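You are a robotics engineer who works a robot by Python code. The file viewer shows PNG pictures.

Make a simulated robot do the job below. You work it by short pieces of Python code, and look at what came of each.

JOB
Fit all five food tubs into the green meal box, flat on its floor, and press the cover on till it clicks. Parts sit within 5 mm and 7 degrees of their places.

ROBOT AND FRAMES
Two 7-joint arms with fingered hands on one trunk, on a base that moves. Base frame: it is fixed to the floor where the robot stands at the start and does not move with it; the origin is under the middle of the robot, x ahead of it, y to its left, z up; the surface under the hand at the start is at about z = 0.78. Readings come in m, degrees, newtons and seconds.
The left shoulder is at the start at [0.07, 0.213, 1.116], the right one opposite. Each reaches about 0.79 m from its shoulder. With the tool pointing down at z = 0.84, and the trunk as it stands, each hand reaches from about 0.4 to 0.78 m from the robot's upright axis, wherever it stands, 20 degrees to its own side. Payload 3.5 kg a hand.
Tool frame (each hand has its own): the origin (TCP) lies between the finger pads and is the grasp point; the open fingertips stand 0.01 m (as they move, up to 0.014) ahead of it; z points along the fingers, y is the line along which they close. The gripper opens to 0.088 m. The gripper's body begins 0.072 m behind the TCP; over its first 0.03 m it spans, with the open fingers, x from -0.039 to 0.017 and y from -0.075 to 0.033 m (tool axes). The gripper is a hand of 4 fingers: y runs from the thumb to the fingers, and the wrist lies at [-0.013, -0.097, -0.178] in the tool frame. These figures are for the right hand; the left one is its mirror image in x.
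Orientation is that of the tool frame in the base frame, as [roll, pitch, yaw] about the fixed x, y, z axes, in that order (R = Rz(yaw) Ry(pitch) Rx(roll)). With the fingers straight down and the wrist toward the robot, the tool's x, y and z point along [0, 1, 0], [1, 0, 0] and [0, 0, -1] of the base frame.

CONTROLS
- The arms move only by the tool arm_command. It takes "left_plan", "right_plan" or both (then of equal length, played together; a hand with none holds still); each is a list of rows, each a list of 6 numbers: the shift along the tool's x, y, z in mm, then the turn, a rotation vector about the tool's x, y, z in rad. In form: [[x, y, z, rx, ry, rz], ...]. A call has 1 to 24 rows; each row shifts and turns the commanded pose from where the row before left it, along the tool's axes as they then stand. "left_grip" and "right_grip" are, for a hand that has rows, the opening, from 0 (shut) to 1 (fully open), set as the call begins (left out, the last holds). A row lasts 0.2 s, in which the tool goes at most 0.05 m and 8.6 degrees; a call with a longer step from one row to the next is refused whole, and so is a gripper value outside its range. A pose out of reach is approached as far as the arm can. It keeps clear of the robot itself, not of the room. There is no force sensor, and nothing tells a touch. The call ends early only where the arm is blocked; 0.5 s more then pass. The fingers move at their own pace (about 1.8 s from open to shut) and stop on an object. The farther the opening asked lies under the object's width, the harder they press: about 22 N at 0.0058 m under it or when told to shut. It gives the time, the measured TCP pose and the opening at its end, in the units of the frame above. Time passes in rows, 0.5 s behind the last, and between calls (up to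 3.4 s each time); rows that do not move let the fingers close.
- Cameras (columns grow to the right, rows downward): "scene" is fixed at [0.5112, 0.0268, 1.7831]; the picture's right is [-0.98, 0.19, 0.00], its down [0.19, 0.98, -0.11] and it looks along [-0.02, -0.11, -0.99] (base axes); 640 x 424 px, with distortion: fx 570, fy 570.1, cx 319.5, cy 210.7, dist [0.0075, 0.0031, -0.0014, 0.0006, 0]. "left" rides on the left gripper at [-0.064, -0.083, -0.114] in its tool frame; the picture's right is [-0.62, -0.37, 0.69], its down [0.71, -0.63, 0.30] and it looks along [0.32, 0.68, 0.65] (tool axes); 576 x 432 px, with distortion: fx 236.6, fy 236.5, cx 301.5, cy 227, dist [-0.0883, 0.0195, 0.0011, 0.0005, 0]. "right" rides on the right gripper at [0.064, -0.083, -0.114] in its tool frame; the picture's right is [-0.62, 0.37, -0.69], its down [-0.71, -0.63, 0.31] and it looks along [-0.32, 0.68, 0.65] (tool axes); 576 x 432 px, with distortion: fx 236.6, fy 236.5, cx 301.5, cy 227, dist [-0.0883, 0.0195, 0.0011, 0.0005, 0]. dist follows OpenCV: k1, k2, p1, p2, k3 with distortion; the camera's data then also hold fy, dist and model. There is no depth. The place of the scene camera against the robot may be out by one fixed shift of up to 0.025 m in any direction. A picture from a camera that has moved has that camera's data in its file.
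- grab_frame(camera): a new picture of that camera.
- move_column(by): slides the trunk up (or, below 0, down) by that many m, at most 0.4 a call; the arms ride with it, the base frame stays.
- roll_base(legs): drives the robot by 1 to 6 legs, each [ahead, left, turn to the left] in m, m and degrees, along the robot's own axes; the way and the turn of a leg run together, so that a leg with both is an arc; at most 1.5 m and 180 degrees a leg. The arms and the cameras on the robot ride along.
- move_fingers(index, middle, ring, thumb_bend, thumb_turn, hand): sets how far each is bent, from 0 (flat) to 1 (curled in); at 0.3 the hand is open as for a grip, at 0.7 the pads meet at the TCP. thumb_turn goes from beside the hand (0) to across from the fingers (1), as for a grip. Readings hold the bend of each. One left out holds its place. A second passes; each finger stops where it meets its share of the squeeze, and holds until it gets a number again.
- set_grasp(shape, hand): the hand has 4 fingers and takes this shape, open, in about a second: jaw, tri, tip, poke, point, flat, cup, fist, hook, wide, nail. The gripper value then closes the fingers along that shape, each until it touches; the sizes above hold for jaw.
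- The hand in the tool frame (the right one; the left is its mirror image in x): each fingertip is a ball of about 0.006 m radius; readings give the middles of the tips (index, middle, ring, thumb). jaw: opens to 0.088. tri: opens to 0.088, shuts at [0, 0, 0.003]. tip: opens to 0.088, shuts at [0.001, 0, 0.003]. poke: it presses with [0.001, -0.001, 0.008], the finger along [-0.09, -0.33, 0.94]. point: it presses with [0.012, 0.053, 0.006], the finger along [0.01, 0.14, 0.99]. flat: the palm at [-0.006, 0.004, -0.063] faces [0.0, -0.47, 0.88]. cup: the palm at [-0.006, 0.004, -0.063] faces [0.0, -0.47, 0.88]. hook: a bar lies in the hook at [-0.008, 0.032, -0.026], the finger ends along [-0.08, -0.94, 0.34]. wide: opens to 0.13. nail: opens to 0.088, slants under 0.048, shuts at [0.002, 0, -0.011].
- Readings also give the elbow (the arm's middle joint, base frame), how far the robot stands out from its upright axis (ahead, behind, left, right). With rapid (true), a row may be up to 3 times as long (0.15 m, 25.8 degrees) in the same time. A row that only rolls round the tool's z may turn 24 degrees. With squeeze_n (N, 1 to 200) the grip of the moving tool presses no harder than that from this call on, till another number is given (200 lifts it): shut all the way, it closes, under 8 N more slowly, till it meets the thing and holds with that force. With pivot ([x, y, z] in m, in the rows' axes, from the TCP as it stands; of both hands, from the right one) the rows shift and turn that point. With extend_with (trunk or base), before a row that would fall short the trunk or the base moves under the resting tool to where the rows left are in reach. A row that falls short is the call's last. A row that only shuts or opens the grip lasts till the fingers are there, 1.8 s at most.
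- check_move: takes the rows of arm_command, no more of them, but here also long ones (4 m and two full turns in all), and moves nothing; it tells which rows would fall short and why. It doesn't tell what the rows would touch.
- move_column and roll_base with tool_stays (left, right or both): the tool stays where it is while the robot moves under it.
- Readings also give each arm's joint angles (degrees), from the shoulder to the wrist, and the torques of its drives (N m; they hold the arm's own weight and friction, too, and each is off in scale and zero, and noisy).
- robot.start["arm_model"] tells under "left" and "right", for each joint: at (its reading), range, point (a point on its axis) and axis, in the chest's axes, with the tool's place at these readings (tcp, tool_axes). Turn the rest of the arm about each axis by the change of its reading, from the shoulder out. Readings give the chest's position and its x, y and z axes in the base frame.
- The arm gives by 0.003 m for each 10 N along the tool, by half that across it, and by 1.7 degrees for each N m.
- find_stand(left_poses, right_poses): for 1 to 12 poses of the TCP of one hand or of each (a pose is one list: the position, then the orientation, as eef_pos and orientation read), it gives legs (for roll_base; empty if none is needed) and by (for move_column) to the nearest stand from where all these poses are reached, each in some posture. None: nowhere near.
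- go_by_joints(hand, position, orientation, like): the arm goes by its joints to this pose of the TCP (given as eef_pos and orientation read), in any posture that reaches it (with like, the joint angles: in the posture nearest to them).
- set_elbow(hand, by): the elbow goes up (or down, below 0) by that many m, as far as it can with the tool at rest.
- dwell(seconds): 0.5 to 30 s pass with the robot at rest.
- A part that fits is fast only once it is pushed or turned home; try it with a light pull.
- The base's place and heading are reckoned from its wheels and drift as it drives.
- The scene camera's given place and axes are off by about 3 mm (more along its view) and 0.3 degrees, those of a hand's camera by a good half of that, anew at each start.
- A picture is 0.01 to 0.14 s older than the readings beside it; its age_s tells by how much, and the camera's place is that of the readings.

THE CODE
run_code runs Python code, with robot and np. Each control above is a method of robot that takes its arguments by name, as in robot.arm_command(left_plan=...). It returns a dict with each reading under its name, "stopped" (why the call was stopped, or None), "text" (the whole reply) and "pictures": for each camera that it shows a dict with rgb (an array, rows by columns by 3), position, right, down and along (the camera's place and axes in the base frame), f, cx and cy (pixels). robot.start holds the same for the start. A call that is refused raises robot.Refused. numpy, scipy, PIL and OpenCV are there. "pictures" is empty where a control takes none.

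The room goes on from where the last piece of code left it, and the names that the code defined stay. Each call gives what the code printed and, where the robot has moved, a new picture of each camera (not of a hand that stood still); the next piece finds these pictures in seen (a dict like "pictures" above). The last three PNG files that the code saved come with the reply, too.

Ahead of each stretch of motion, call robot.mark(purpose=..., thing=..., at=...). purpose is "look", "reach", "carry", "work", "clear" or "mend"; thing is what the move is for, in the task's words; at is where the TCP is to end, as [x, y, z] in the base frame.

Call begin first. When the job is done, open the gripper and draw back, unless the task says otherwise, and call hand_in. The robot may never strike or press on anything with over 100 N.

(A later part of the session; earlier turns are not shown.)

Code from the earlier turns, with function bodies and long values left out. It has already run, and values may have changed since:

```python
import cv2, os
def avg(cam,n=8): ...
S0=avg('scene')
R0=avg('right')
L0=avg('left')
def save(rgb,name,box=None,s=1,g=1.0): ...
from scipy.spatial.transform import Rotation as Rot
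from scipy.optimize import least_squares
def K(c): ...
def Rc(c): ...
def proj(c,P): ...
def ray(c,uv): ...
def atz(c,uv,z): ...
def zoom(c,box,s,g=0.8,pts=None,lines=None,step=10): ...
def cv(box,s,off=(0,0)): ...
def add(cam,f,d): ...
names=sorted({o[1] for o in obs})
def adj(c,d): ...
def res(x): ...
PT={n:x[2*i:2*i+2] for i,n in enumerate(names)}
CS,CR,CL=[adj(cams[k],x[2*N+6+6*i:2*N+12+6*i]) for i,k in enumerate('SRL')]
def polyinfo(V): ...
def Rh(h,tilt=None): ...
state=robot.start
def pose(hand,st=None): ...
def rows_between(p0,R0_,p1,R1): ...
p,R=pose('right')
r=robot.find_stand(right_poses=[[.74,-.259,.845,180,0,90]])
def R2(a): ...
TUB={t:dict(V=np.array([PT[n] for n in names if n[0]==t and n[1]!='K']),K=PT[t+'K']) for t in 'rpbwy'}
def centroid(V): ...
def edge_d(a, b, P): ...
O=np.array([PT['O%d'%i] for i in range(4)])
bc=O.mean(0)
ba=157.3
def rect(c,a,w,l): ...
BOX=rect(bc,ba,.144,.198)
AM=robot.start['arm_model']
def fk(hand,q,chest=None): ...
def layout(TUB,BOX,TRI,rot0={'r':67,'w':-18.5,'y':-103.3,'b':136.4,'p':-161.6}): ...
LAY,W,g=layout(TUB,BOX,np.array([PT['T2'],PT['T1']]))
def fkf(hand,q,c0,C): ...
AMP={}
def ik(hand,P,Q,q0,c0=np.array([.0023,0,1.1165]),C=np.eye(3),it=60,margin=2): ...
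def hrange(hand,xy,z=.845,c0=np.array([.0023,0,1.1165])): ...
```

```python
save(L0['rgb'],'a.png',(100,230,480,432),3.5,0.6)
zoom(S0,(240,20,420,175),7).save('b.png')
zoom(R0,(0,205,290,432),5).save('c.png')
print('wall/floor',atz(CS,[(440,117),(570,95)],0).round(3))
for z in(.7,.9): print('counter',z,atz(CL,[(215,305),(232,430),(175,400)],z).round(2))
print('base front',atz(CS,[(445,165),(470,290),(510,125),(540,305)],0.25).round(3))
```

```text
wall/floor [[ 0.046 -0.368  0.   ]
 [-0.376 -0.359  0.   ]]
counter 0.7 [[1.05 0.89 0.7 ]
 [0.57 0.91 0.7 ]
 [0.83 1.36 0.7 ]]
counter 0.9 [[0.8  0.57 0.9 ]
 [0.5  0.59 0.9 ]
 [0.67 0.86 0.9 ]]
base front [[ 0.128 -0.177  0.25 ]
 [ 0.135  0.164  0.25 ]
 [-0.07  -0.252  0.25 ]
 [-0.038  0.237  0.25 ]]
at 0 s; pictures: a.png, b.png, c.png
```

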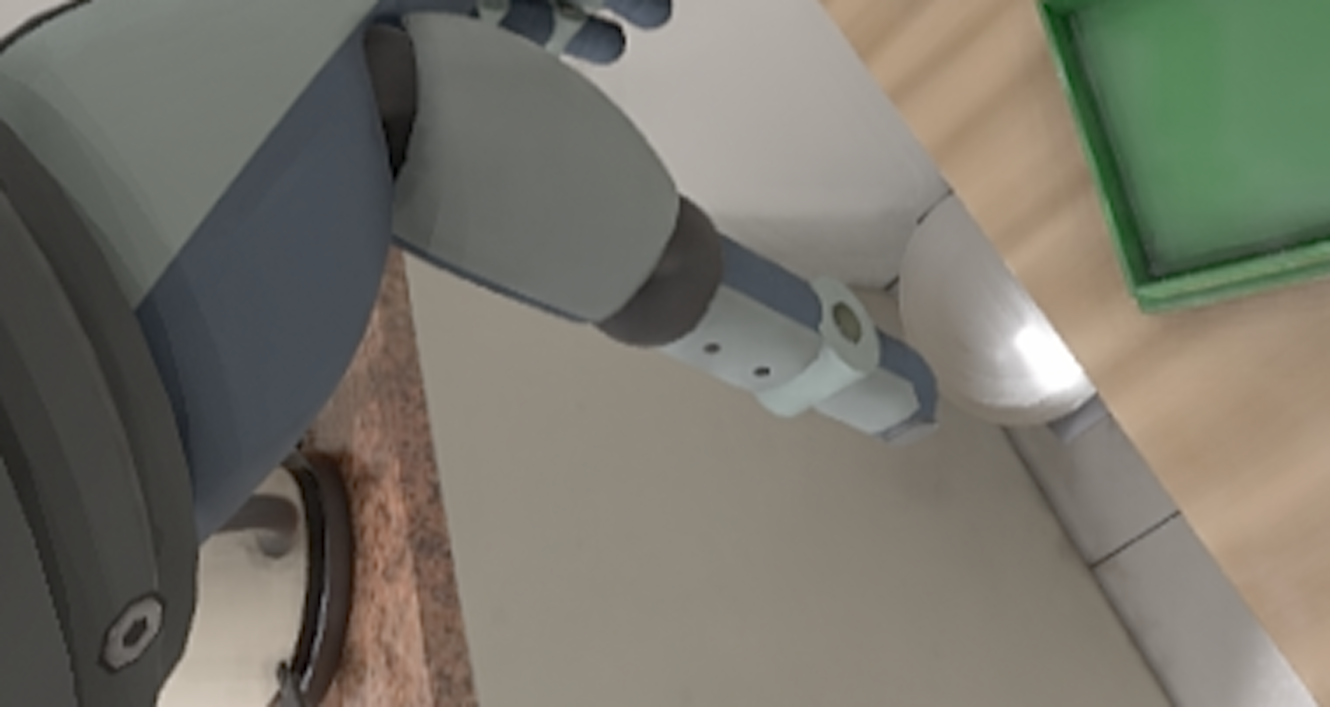

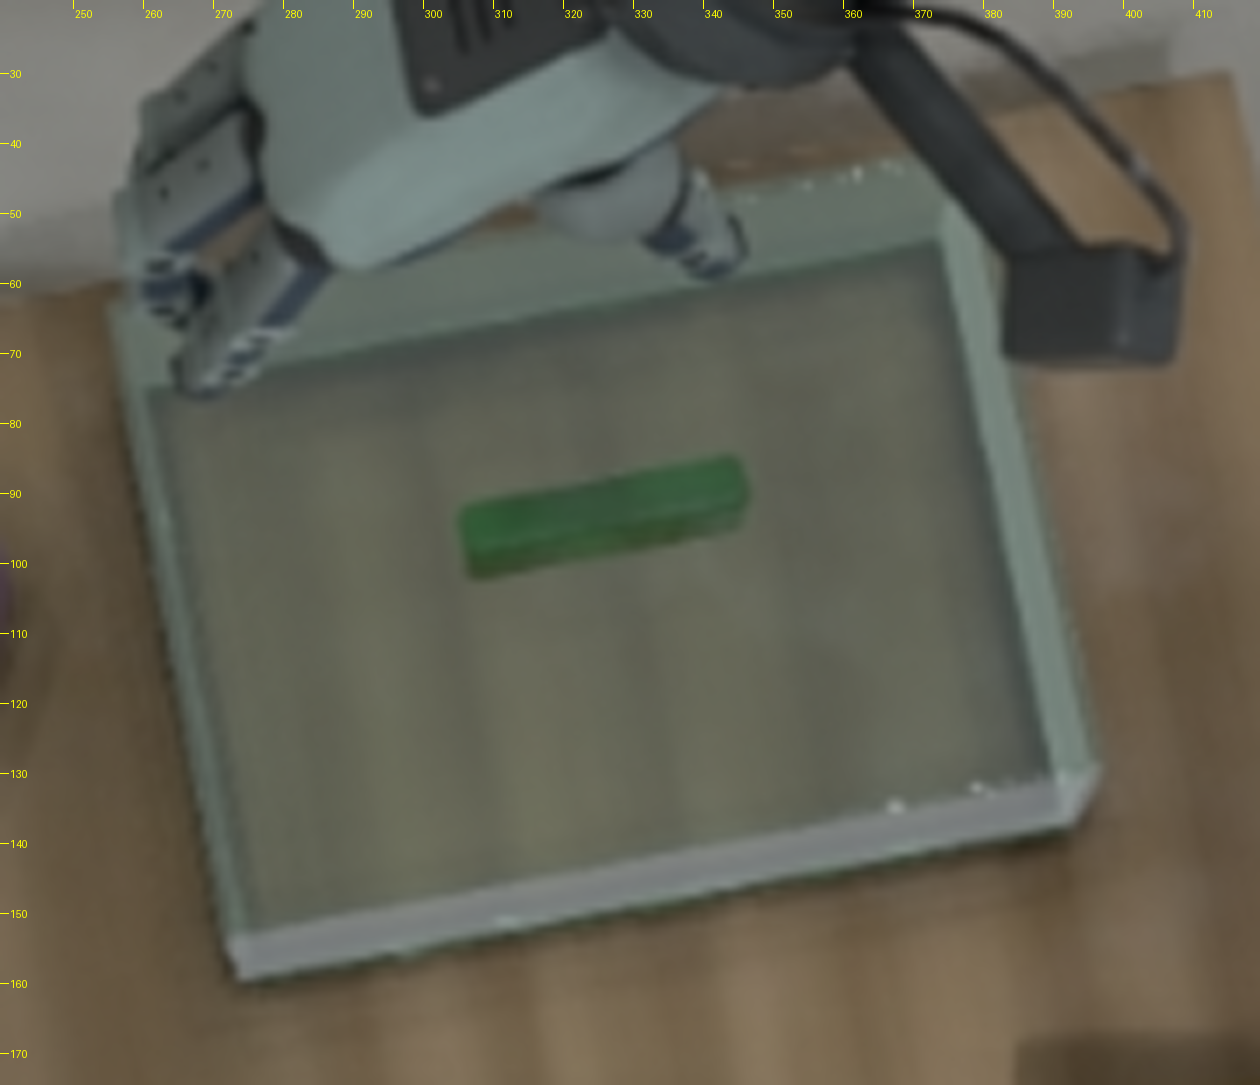

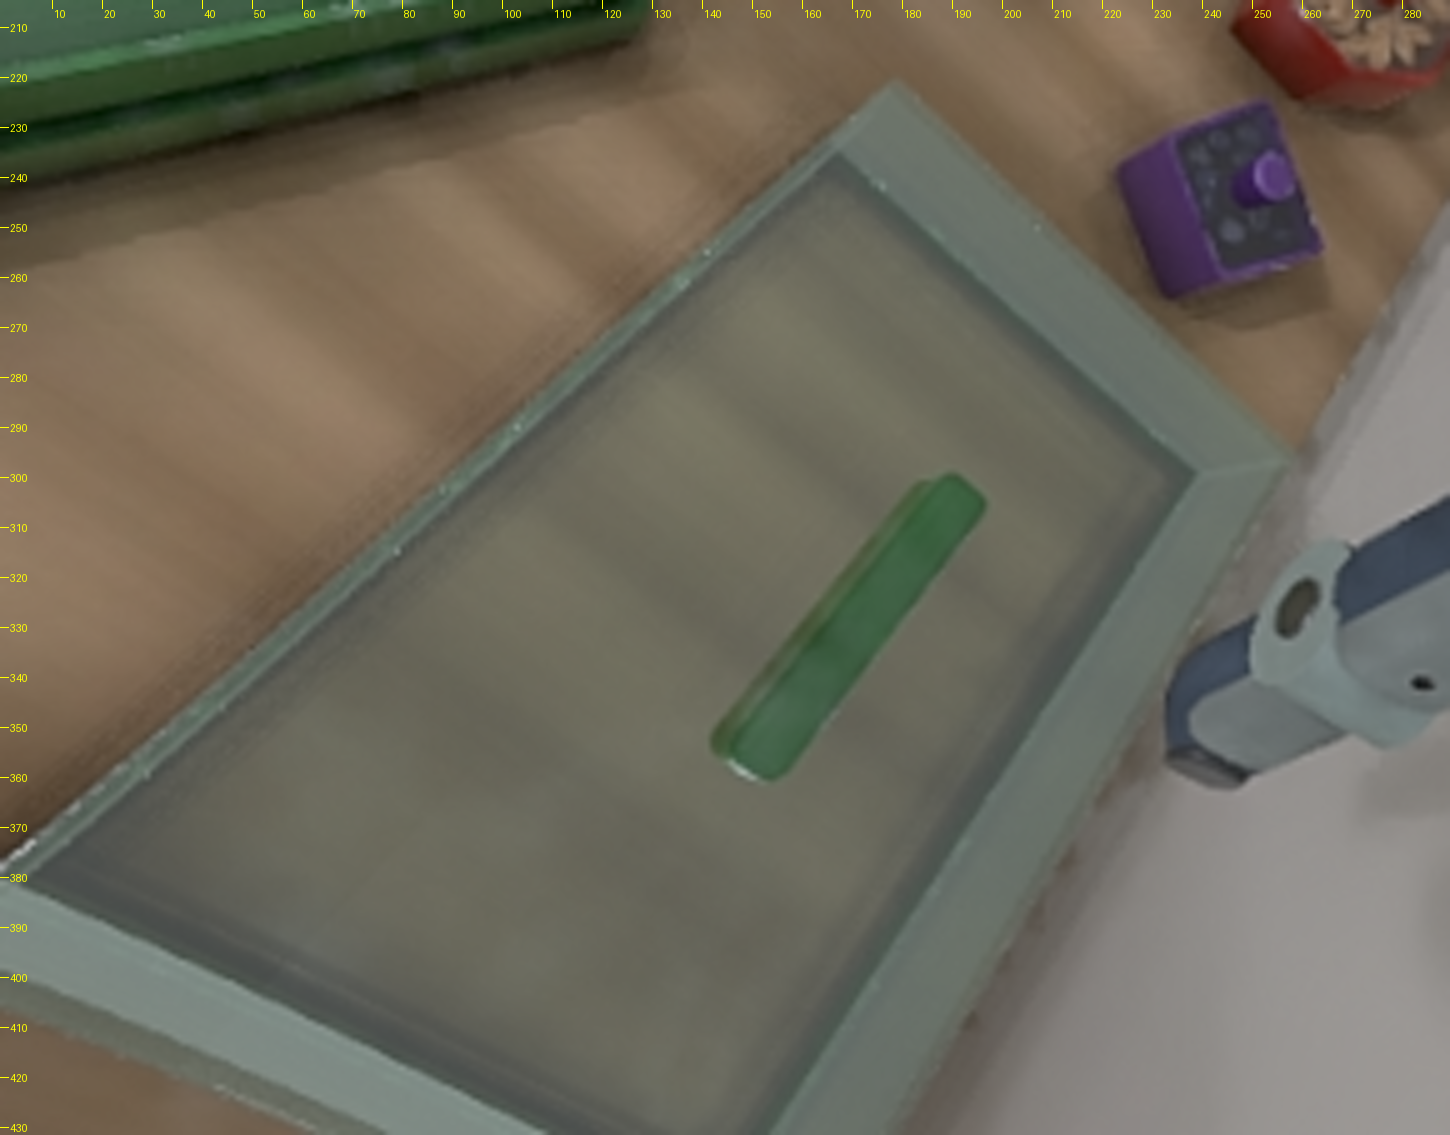

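```python
rng=np.random.default_rng(0)
def family(hand,P,h,c0=np.array([.0023,0,1.1165]),C=np.eye(3),n=25,Q=None):
    lo,hi=np.array(AM[hand]['range']).T; out=[]
    for i in range(n):
        q0=np.array([rng.uniform(20,170),rng.uniform(-20,90),rng.uniform(-90,90),rng.uniform(30,130),rng.uniform(-60,60),rng.uniform(-60,60),rng.uniform(-150,150)])
        q,ok=ik(hand,np.array(P),Rh(h) if Q is None else Q,q0,c0,C,it=60)
        if ok: out.append((q,fkf(hand,q,c0,C)[2][3]))
    return out
def show(hand,name,P,h,**k):
    f=family(hand,P,h,**k)
    if not f: print(name,h,'none');return
    f.sort(key=lambda a:a[1][1])
    print(name,h,len(f),'| min',f[0][1].round(2),f[0][0].round(),'| max',f[-1][1].round(2),f[-1][0].round())
import time;t0=time.time()
for nm,P,hs in [('r pick',[.74,-.259,.845],[-25,0]),('r place',[.522,-.04,.865],[42,67]),('b pick',[.701,-.123,.845],[-50,-40]),('b place',[.572,.049,.865],[86,96]),
   ('p pick',[.628,-.263,.845],[-100,-80]),('p place',[.515,.022,.865],[100,120]),('c pick',[.465,-.24,.87],[-90]),('c place',[.515,.022,.9],[-23])]:
    for h in hs: show('right',nm,P,h)
for nm,P,hs in [('w pick',[.739,.058,.845],[-25,-10,0]),('w place',[.46,0,.865],[-30]),('y pick',[.333,-.045,.845],[-10,-30,-50]),('y place',[.509,.089,.865],[-114,-134,-154]),('c pick',[.465,-.24,.87],[-90]),('c place',[.515,.022,.9],[-23])]:
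    for h in hs: show('left',nm,P,h)
print(time.time()-t0)
```

```text
r pick -25 24 | min [ 0.36 -0.24  1.06] [  75.    9.  145.   18.   25.   53. -118.] | max [ 0.36 -0.21  1.08] [ 87.  -1.   8.  13.  27. -35.  -1.]
r pick 0 20 | min [ 0.36 -0.26  1.08] [ 88.   6. -28.  13. -29. -30.  29.] | max [ 0.36 -0.23  1.08] [ 88.   7.  38.  13.  29. -30. -46.]
r place 42 20 | min [ 0.33 -0.35  1.08] [ 82.  32.  98.  99.  60.  20. -73.] | max [ 0.3  -0.11  1.28] [131. -21.  -6. 103. -33.   9. -19.]
r place 67 20 | min [ 0.33 -0.34  1.09] [  84.   32.   96.   90.   57.   -1. -101.] | max [ 0.32 -0.12  1.25] [123. -20. -19.  90. -56.  -2. -36.]
b pick -50 25 | min [ 0.35 -0.15  1.06] [ 83. -15. -44.   4. -14. -65.  89.] | max [ 0.35 -0.12  1.07] [ 85. -21. -28.  13.  20. -60.  57.]
b pick -40 24 | min [ 0.36 -0.17  1.07] [ 78.  -4. 129.  19.  41.  66. -72.] | max [ 0.35 -0.11  1.12] [ 96. -21. -10.  33.  27. -41.  40.]
b place 86 16 | min [ 0.36 -0.21  1.16] [101.   3.  54.  58.  22. -39. -94.] | max [ 0.35 -0.13  1.14] [ 99. -20. -31.  33. -71. -15. -12.]
code8:49: RuntimeWarning: divide by zero encountered in scalar divide
  dq*=min(1,20/np.abs(dq).max()+1e-9); q=np.clip(q+dq,lo,hi)
b place 96 12 | min [ 0.36 -0.19  1.15] [ 100.   -1.   49.   50.   18.  -51. -100.] | max [ 0.36 -0.16  1.09] [ 91. -11.   1.  19. -63. -49. -28.]
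p pick -100 22 | min [ 0.36 -0.19  1.1 ] [ 91.  -8. -44.  19. -44. -79. 146.] | max [ 0.36 -0.14  1.12] [ 97. -16. -28.  39.  15. -71.  95.]
p pick -80 24 | min [ 0.32 -0.27  0.97] [ 56.  14. 145.  60.   4. 109. -85.] | max [ 0.35 -0.12  1.17] [105. -21. -28.  60.   7. -49.  87.]
p place 100 17 | min [ 0.36 -0.25  1.16] [ 100.   13.   65.   72.   37.  -37. -114.] | max [ 0.34 -0.12  1.19] [111. -20. -18.  61. -69. -21. -42.]
p place 120 19 | min [ 0.36 -0.21  1.17] [ 105.    3.   47.   61.   18.  -59. -118.] | max [ 0.36 -0.16  1.12] [ 97. -10.  -2.  32. -77. -52. -42.]
c pick -90 16 | min [ 0.34 -0.24  1.24] [119.  10.  41.  99.  82. -15.  74.] | max [ 0.29 -0.11  1.28] [133. -21.   3. 107.  28. -32.  93.]
c place -23 23 | min [ 0.34 -0.14  1.21] [111.  -9.  67.  84.  82.  10.  24.] | max [ 0.29 -0.09  1.27] [130. -21.  43.  91.  53.  -9.  39.]
w pick -25 none
w pick -10 none
w pick 0 none
w place -30 23 | min [0.26 0.1  1.31] [140. -21.  16. 117.  -7.  18.  -2.] | max [0.35 0.31 1.1 ] [ 85.  24.  95. 113.  72.  34. -39.]
y pick -10 20 | min [0.29 0.08 1.26] [125. -21.  61. 128.  64.  23.  47.] | max [0.33 0.11 1.21] [111. -14.  69. 127.  82.  27.  44.]
y pick -30 18 | min [0.27 0.09 1.3 ] [137. -21.  48. 133.  31.  31.  20.] | max [0.2  0.25 0.85] [  24.   12.  115.  133.  -18.  103. -157.]
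y pick -50 19 | min [0.26 0.09 1.31] [141. -21.  32. 132.  -4.  31. -16.] | max [0.36 0.26 1.15] [ 97.  15.  75. 131.  58.  36. -31.]
y place -114 13 | min [0.36 0.19 1.18] [107.  -7. -23.  57. -82. -34. -56.] | max [0.35 0.3  1.18] [ 106.   22.   52.   74.   35.  -53. -133.]
y place -134 22 | min [0.36 0.19 1.14] [ 98.  -1.  49.  35.  82. -74. 166.] | max [0.35 0.25 1.2 ] [ 110.    9.   30.   66.    4.  -71. -128.]
y place -154 21 | min [0.35 0.13 1.11] [  94.  -16.    6.   25.   70. -111.  149.] | max [0.37 0.22 1.11] [ 95.   3.  23.  36. -62. -95. -84.]
c pick -90 12 | min [0.33 0.08 1.12] [  91.  -21.   84.   44.   51.  -19. -108.] | max [0.33 0.09 1.15] [100. -21.  62.  53.  28. -29. -84.]
c place -23 19 | min [0.26 0.1  1.32] [142. -21.  10. 109. -10.   8.   3.] | max [0.34 0.3  1.19] [106.  23.  74. 105.  57.  20. -33.]
21.585774183273315
at 0 s; pictures: none, as the robot has not moved
```

```python
def chk(hand,wps,st=None):
    p,R=pose(hand,st); rows=[]
    for P,h in wps:
        P=np.array(P,float);Q=Rh(h) if np.isscalar(h) else h
        rows.append(rows_between(p,R,P,Q)); p,R=P,Q
    return robot.check_move(**{hand+'_plan':rows})['text'].split('\n'+hand+' fingertips')[0]
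for h in(-20,-10,0): print('w',h,chk('left',[([.739,.058,.90],h),([.739,.058,.835],h)]))
for h in(-10,-30,-50): print('y',h,chk('left',[([.333,-.045,.90],h),([.333,-.045,.835],h),([.333,-.045,.92],h),([.509,.089,.92],h-104),([.509,.089,.855],h-104)]))
for h in(-20,0): print('r',h,chk('right',[([.74,-.259,.90],h),([.74,-.259,.835],h),([.74,-.259,.92],h),([.522,-.04,.92],h+67),([.522,-.04,.855],h+67)]))
for h in(-50,-40): print('b',h,chk('right',[([.701,-.123,.90],h),([.701,-.123,.835],h),([.701,-.123,.92],h),([.572,.049,.92],h+136),([.572,.049,.855],h+136)]))
for h in(-90,-75): print('p',h,chk('right',[([.628,-.263,.90],h),([.628,-.263,.835],h),([.628,-.263,.92],h),([.57,-.12,.92],h+100),([.515,.022,.92],h+199),([.515,.022,.855],h+199)]))
print('c',chk('right',[([.465,-.24,.93],-90),([.465,-.24,.86],-90),([.465,-.24,.96],-90),([.515,.022,.96],-23),([.515,.022,.89],-23)]))
```

```text
w -20 left hand would fall short: row 2 (row 2: the arm is stretched; short by 0.053 m and 0.0 degrees; the last pose is in reach with the trunk moved by -0.1 m; with extend_with the robot looks for a place from which the rows are in reach)
w -10 left hand would fall short: row 2 (row 2: the arm is stretched; short by 0.022 m and 0.0 degrees; the last pose is in reach with the trunk moved by -0.05 m; with extend_with the robot looks for a place from which the rows are in reach)
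w 0 left hand would fall short: row 2 (row 2: the arm is stretched; short by 0.022 m and 0.0 degrees; the last pose is in reach with the trunk moved by -0.05 m; with extend_with the robot looks for a place from which the rows are in reach)
y -10 every row is in reach
y -30 every row is in reach
y -50 every row is in reach
r -20 every row is in reach
r 0 every row is in reach
b -50 every row is in reach
b -40 every row is in reach
p -90 every row is in reach
p -75 every row is in reach
c right hand would fall short: row 4 (row 4: the arm would meet the robot's body; short by 0.031 m and 8.0 degrees; another posture of the arm reaches the last pose; with extend_with the robot looks for a place from which the rows are in reach)
at 0 s; pictures: scene
```

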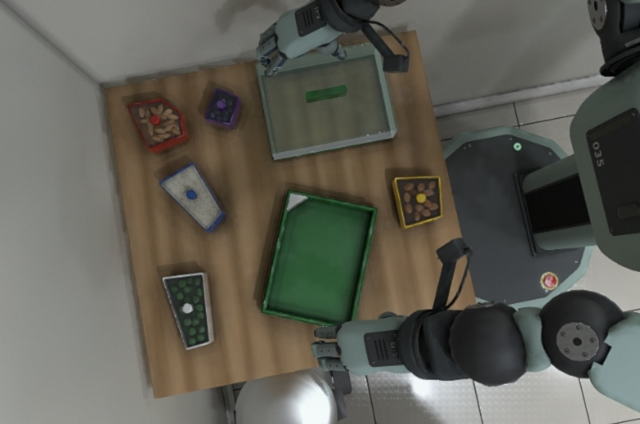

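```python
from scipy.spatial.transform import Slerp
from scipy.interpolate import PchipInterpolator
state=dict(robot.start)
def upd(r):
    global state
    for k,v in r.items():
        if k not in('pictures','text'): state[k]=v
    if r.get('stopped'): print('STOPPED',r['stopped'])
    return r
def heading(R): return np.degrees(np.arctan2(R[1,1],R[0,1]))
def rep(hand):
    print(hand,'t',state['time'],state[hand+'_eef_pos'],state[hand+'_orientation'],'w',state[hand+'_gripper_width'],'elbow',state[hand+'_elbow'],'q',state[hand+'_joint angles'],'chest',state['chest position'])
    print('  tips',state[hand+'_fingertips'],'bend',state[hand+'_bend'])
HD={'left':0.,'right':0.}
def path(hand,wps,v=.04,w=7.5,n=None,start=None):
    """wps: list of (xyz, heading); smooth rows from the measured pose"""
    p,R=start if start is not None else pose(hand)
    h0=heading(R); h0+=360*round((HD[hand]-h0)/360)
    tilt=Rot.from_matrix(R@Rh(h0).T).as_rotvec()
    X=np.array([np.r_[p,h0]]+[np.r_[P,h] for P,h in wps],float)
    d=np.diff(X,axis=0); c=np.maximum(np.linalg.norm(d[:,:3],axis=1)/v,np.abs(d[:,3])/w)+1e-6
    s=np.r_[0,np.cumsum(c)]; f=PchipInterpolator(s,X) if len(X)>2 else (lambda u:X[0]+np.outer(u/s[-1],X[1]-X[0]))
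    u=np.linspace(0,s[-1],400); Y=f(u); dd=np.diff(Y,axis=0)
    cc=np.r_[0,np.cumsum(np.maximum(np.linalg.norm(dd[:,:3],axis=1)/v,np.abs(dd[:,3])/w)+1e-9)]
    if n is None: n=max(1,int(np.ceil(cc[-1]+(1.5 if cc[-1]>1.5 else 0))))
    wt=np.ones(n)
    if n>=4: wt[0]=.5; wt[-1]=.3; wt[-2]=.7
    tt=np.cumsum(wt)/wt.sum(); Y=f(np.interp(tt*cc[-1],cc,u))
    rows=[];poses=[]
    for k,y in enumerate(Y):
        Q=Rot.from_rotvec(tilt*(1-tt[k])).as_matrix()@Rh(y[3])
        rows.append([float(a) for a in rows_between(p,R,y[:3],Q)]); p,R=y[:3],Q; poses.append(y)
    return rows,np.array(poses)
def go(hand,wps,grip=None,check=True,**k):
    extra={a:k.pop(a) for a in('squeeze_n',) if a in k}
    rows,ps=path(hand,wps,**k)
    assert len(rows)<=24,len(rows)
    if check:
        t=robot.check_move(**{hand+'_plan':rows})['text']
        if 'every row is in reach' not in t: print('NOT MOVED',t); return None
    a={hand+'_plan':rows,**extra}
    if grip is not None: a[hand+'_grip']=grip
    r=upd(robot.arm_command(**a)); HD[hand]=wps[-1][1]; rep(hand); return r
VIEWS={}
def snap(name,cam,n=6):
    c=avg(cam,n); c['cam']=cam
    if cam!='scene': c['tool']=pose(cam)
    VIEWS[name]=c; return c
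for nm,c,cam in(('S0',S0,'scene'),('R0',R0,'right'),('L0',L0,'left')):
    c['cam']=cam; VIEWS[nm]=c
    if cam!='scene': c['tool']=pose(cam)
tgt=[.333,-.045,.915]
robot.mark(purpose='reach',thing='yellow food tub',at=tgt)
upd(robot.set_grasp(shape='tri',hand='left')); rep('left')
go('left',[(tgt,-15)],grip=0.5)
snap('L1','left');snap('S1','scene');
```

```text
left t 0.9 [0.4875, 0.1185, 1.1128] [-179.9, 0.0, 90.0] w 0.0864 elbow [0.1546, 0.2617, 1.3966] q [167.5, 12.5, 33.8, 112.1, 35.7, -22.2, 0.2] chest [0.0022, -0.0002, 1.1165]
  tips [[-0.0075, 0.0483, 0.0021], [0.0073, 0.0501, 0.0025], [0.0212, -0.0062, -0.0422], [-0.0002, -0.0501, 0.0012]] bend [0.31, 0.3, 0.92, 0.3, 0.97]
left t 3.9 [0.3322, -0.044, 0.9135] [179.9, 0.2, 75.1] w 0.044 elbow [0.2305, 0.1122, 1.3452] q [147.1, -14.8, 63.6, 134.6, 47.5, 13.2, 39.8] chest [0.0032, -0.0013, 1.1157]
  tips [[-0.0066, 0.0279, 0.0032], [0.0072, 0.0281, 0.0027], [0.021, -0.0059, -0.0468], [0.0001, -0.0291, 0.0022]] bend [0.5, 0.5, 0.95, 0.5, 1.0]
at 4 s; pictures: scene, left
```

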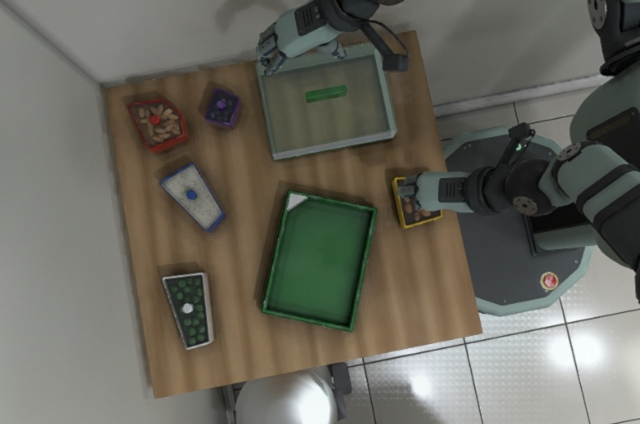

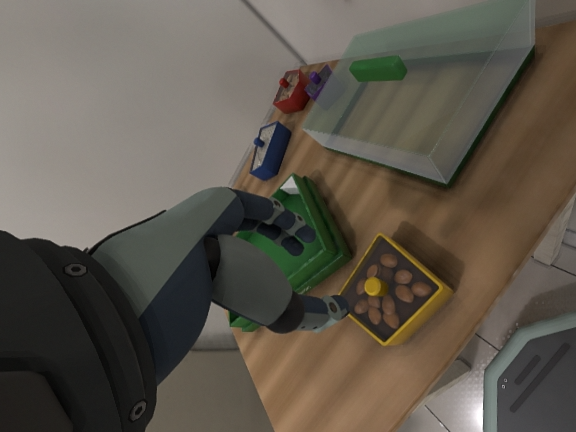

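```python
L1=VIEWS['L1'];S1=VIEWS['S1']
for nm in('L0','L1','R0'):
    c=VIEWS[nm];p,R=c['tool']; print(nm,(R.T@(c['position']-p)).round(4),(Rc(c)@R).round(4).tolist())
def tublines(c,V,Kx,zb,zt,zk,col='cyan'):
    L=[]
    def seg(a,b): return (proj(c,np.linspace(a,b,8)),col)
    n=len(V)
    for i in range(n):
        a,b=V[i],V[(i+1)%n]
        L+=[seg(np.r_[a,zt],np.r_[b,zt]),seg(np.r_[a,zb],np.r_[b,zb]),seg(np.r_[a,zb],np.r_[a,zt])]
    if Kx is not None:
        th=np.linspace(0,2*np.pi,24); L.append((proj(c,np.c_[Kx[0]+.0075*np.cos(th),Kx[1]+.0075*np.sin(th),np.full(24,zk)]),col))
    return L
zoom(L1,(220,160,470,360),6,lines=tublines(L1,TUB['y']['V'],TUB['y']['K'],.7946,.8307,.8471)).save('a.png')
zoom(L1,(235,0,545,200),5).save('b.png')
zoom(S1,(250,180,390,340),8).save('c.png')
```

```text
L0 [-0.0652 -0.0832 -0.1133] [[-0.62, -0.3672, 0.6934], [0.7141, -0.6302, 0.3049], [0.325, 0.6841, 0.6529]]
L1 [-0.0652 -0.0834 -0.1148] [[-0.6189, -0.3708, 0.6925], [0.7164, -0.6279, 0.3041], [0.3221, 0.6843, 0.6542]]
R0 [ 0.0641 -0.0838 -0.1149] [[-0.621, 0.3677, -0.6922], [-0.7138, -0.6301, 0.3057], [-0.3237, 0.684, 0.6538]]
at 4 s; pictures: a.png, b.png, c.png
```

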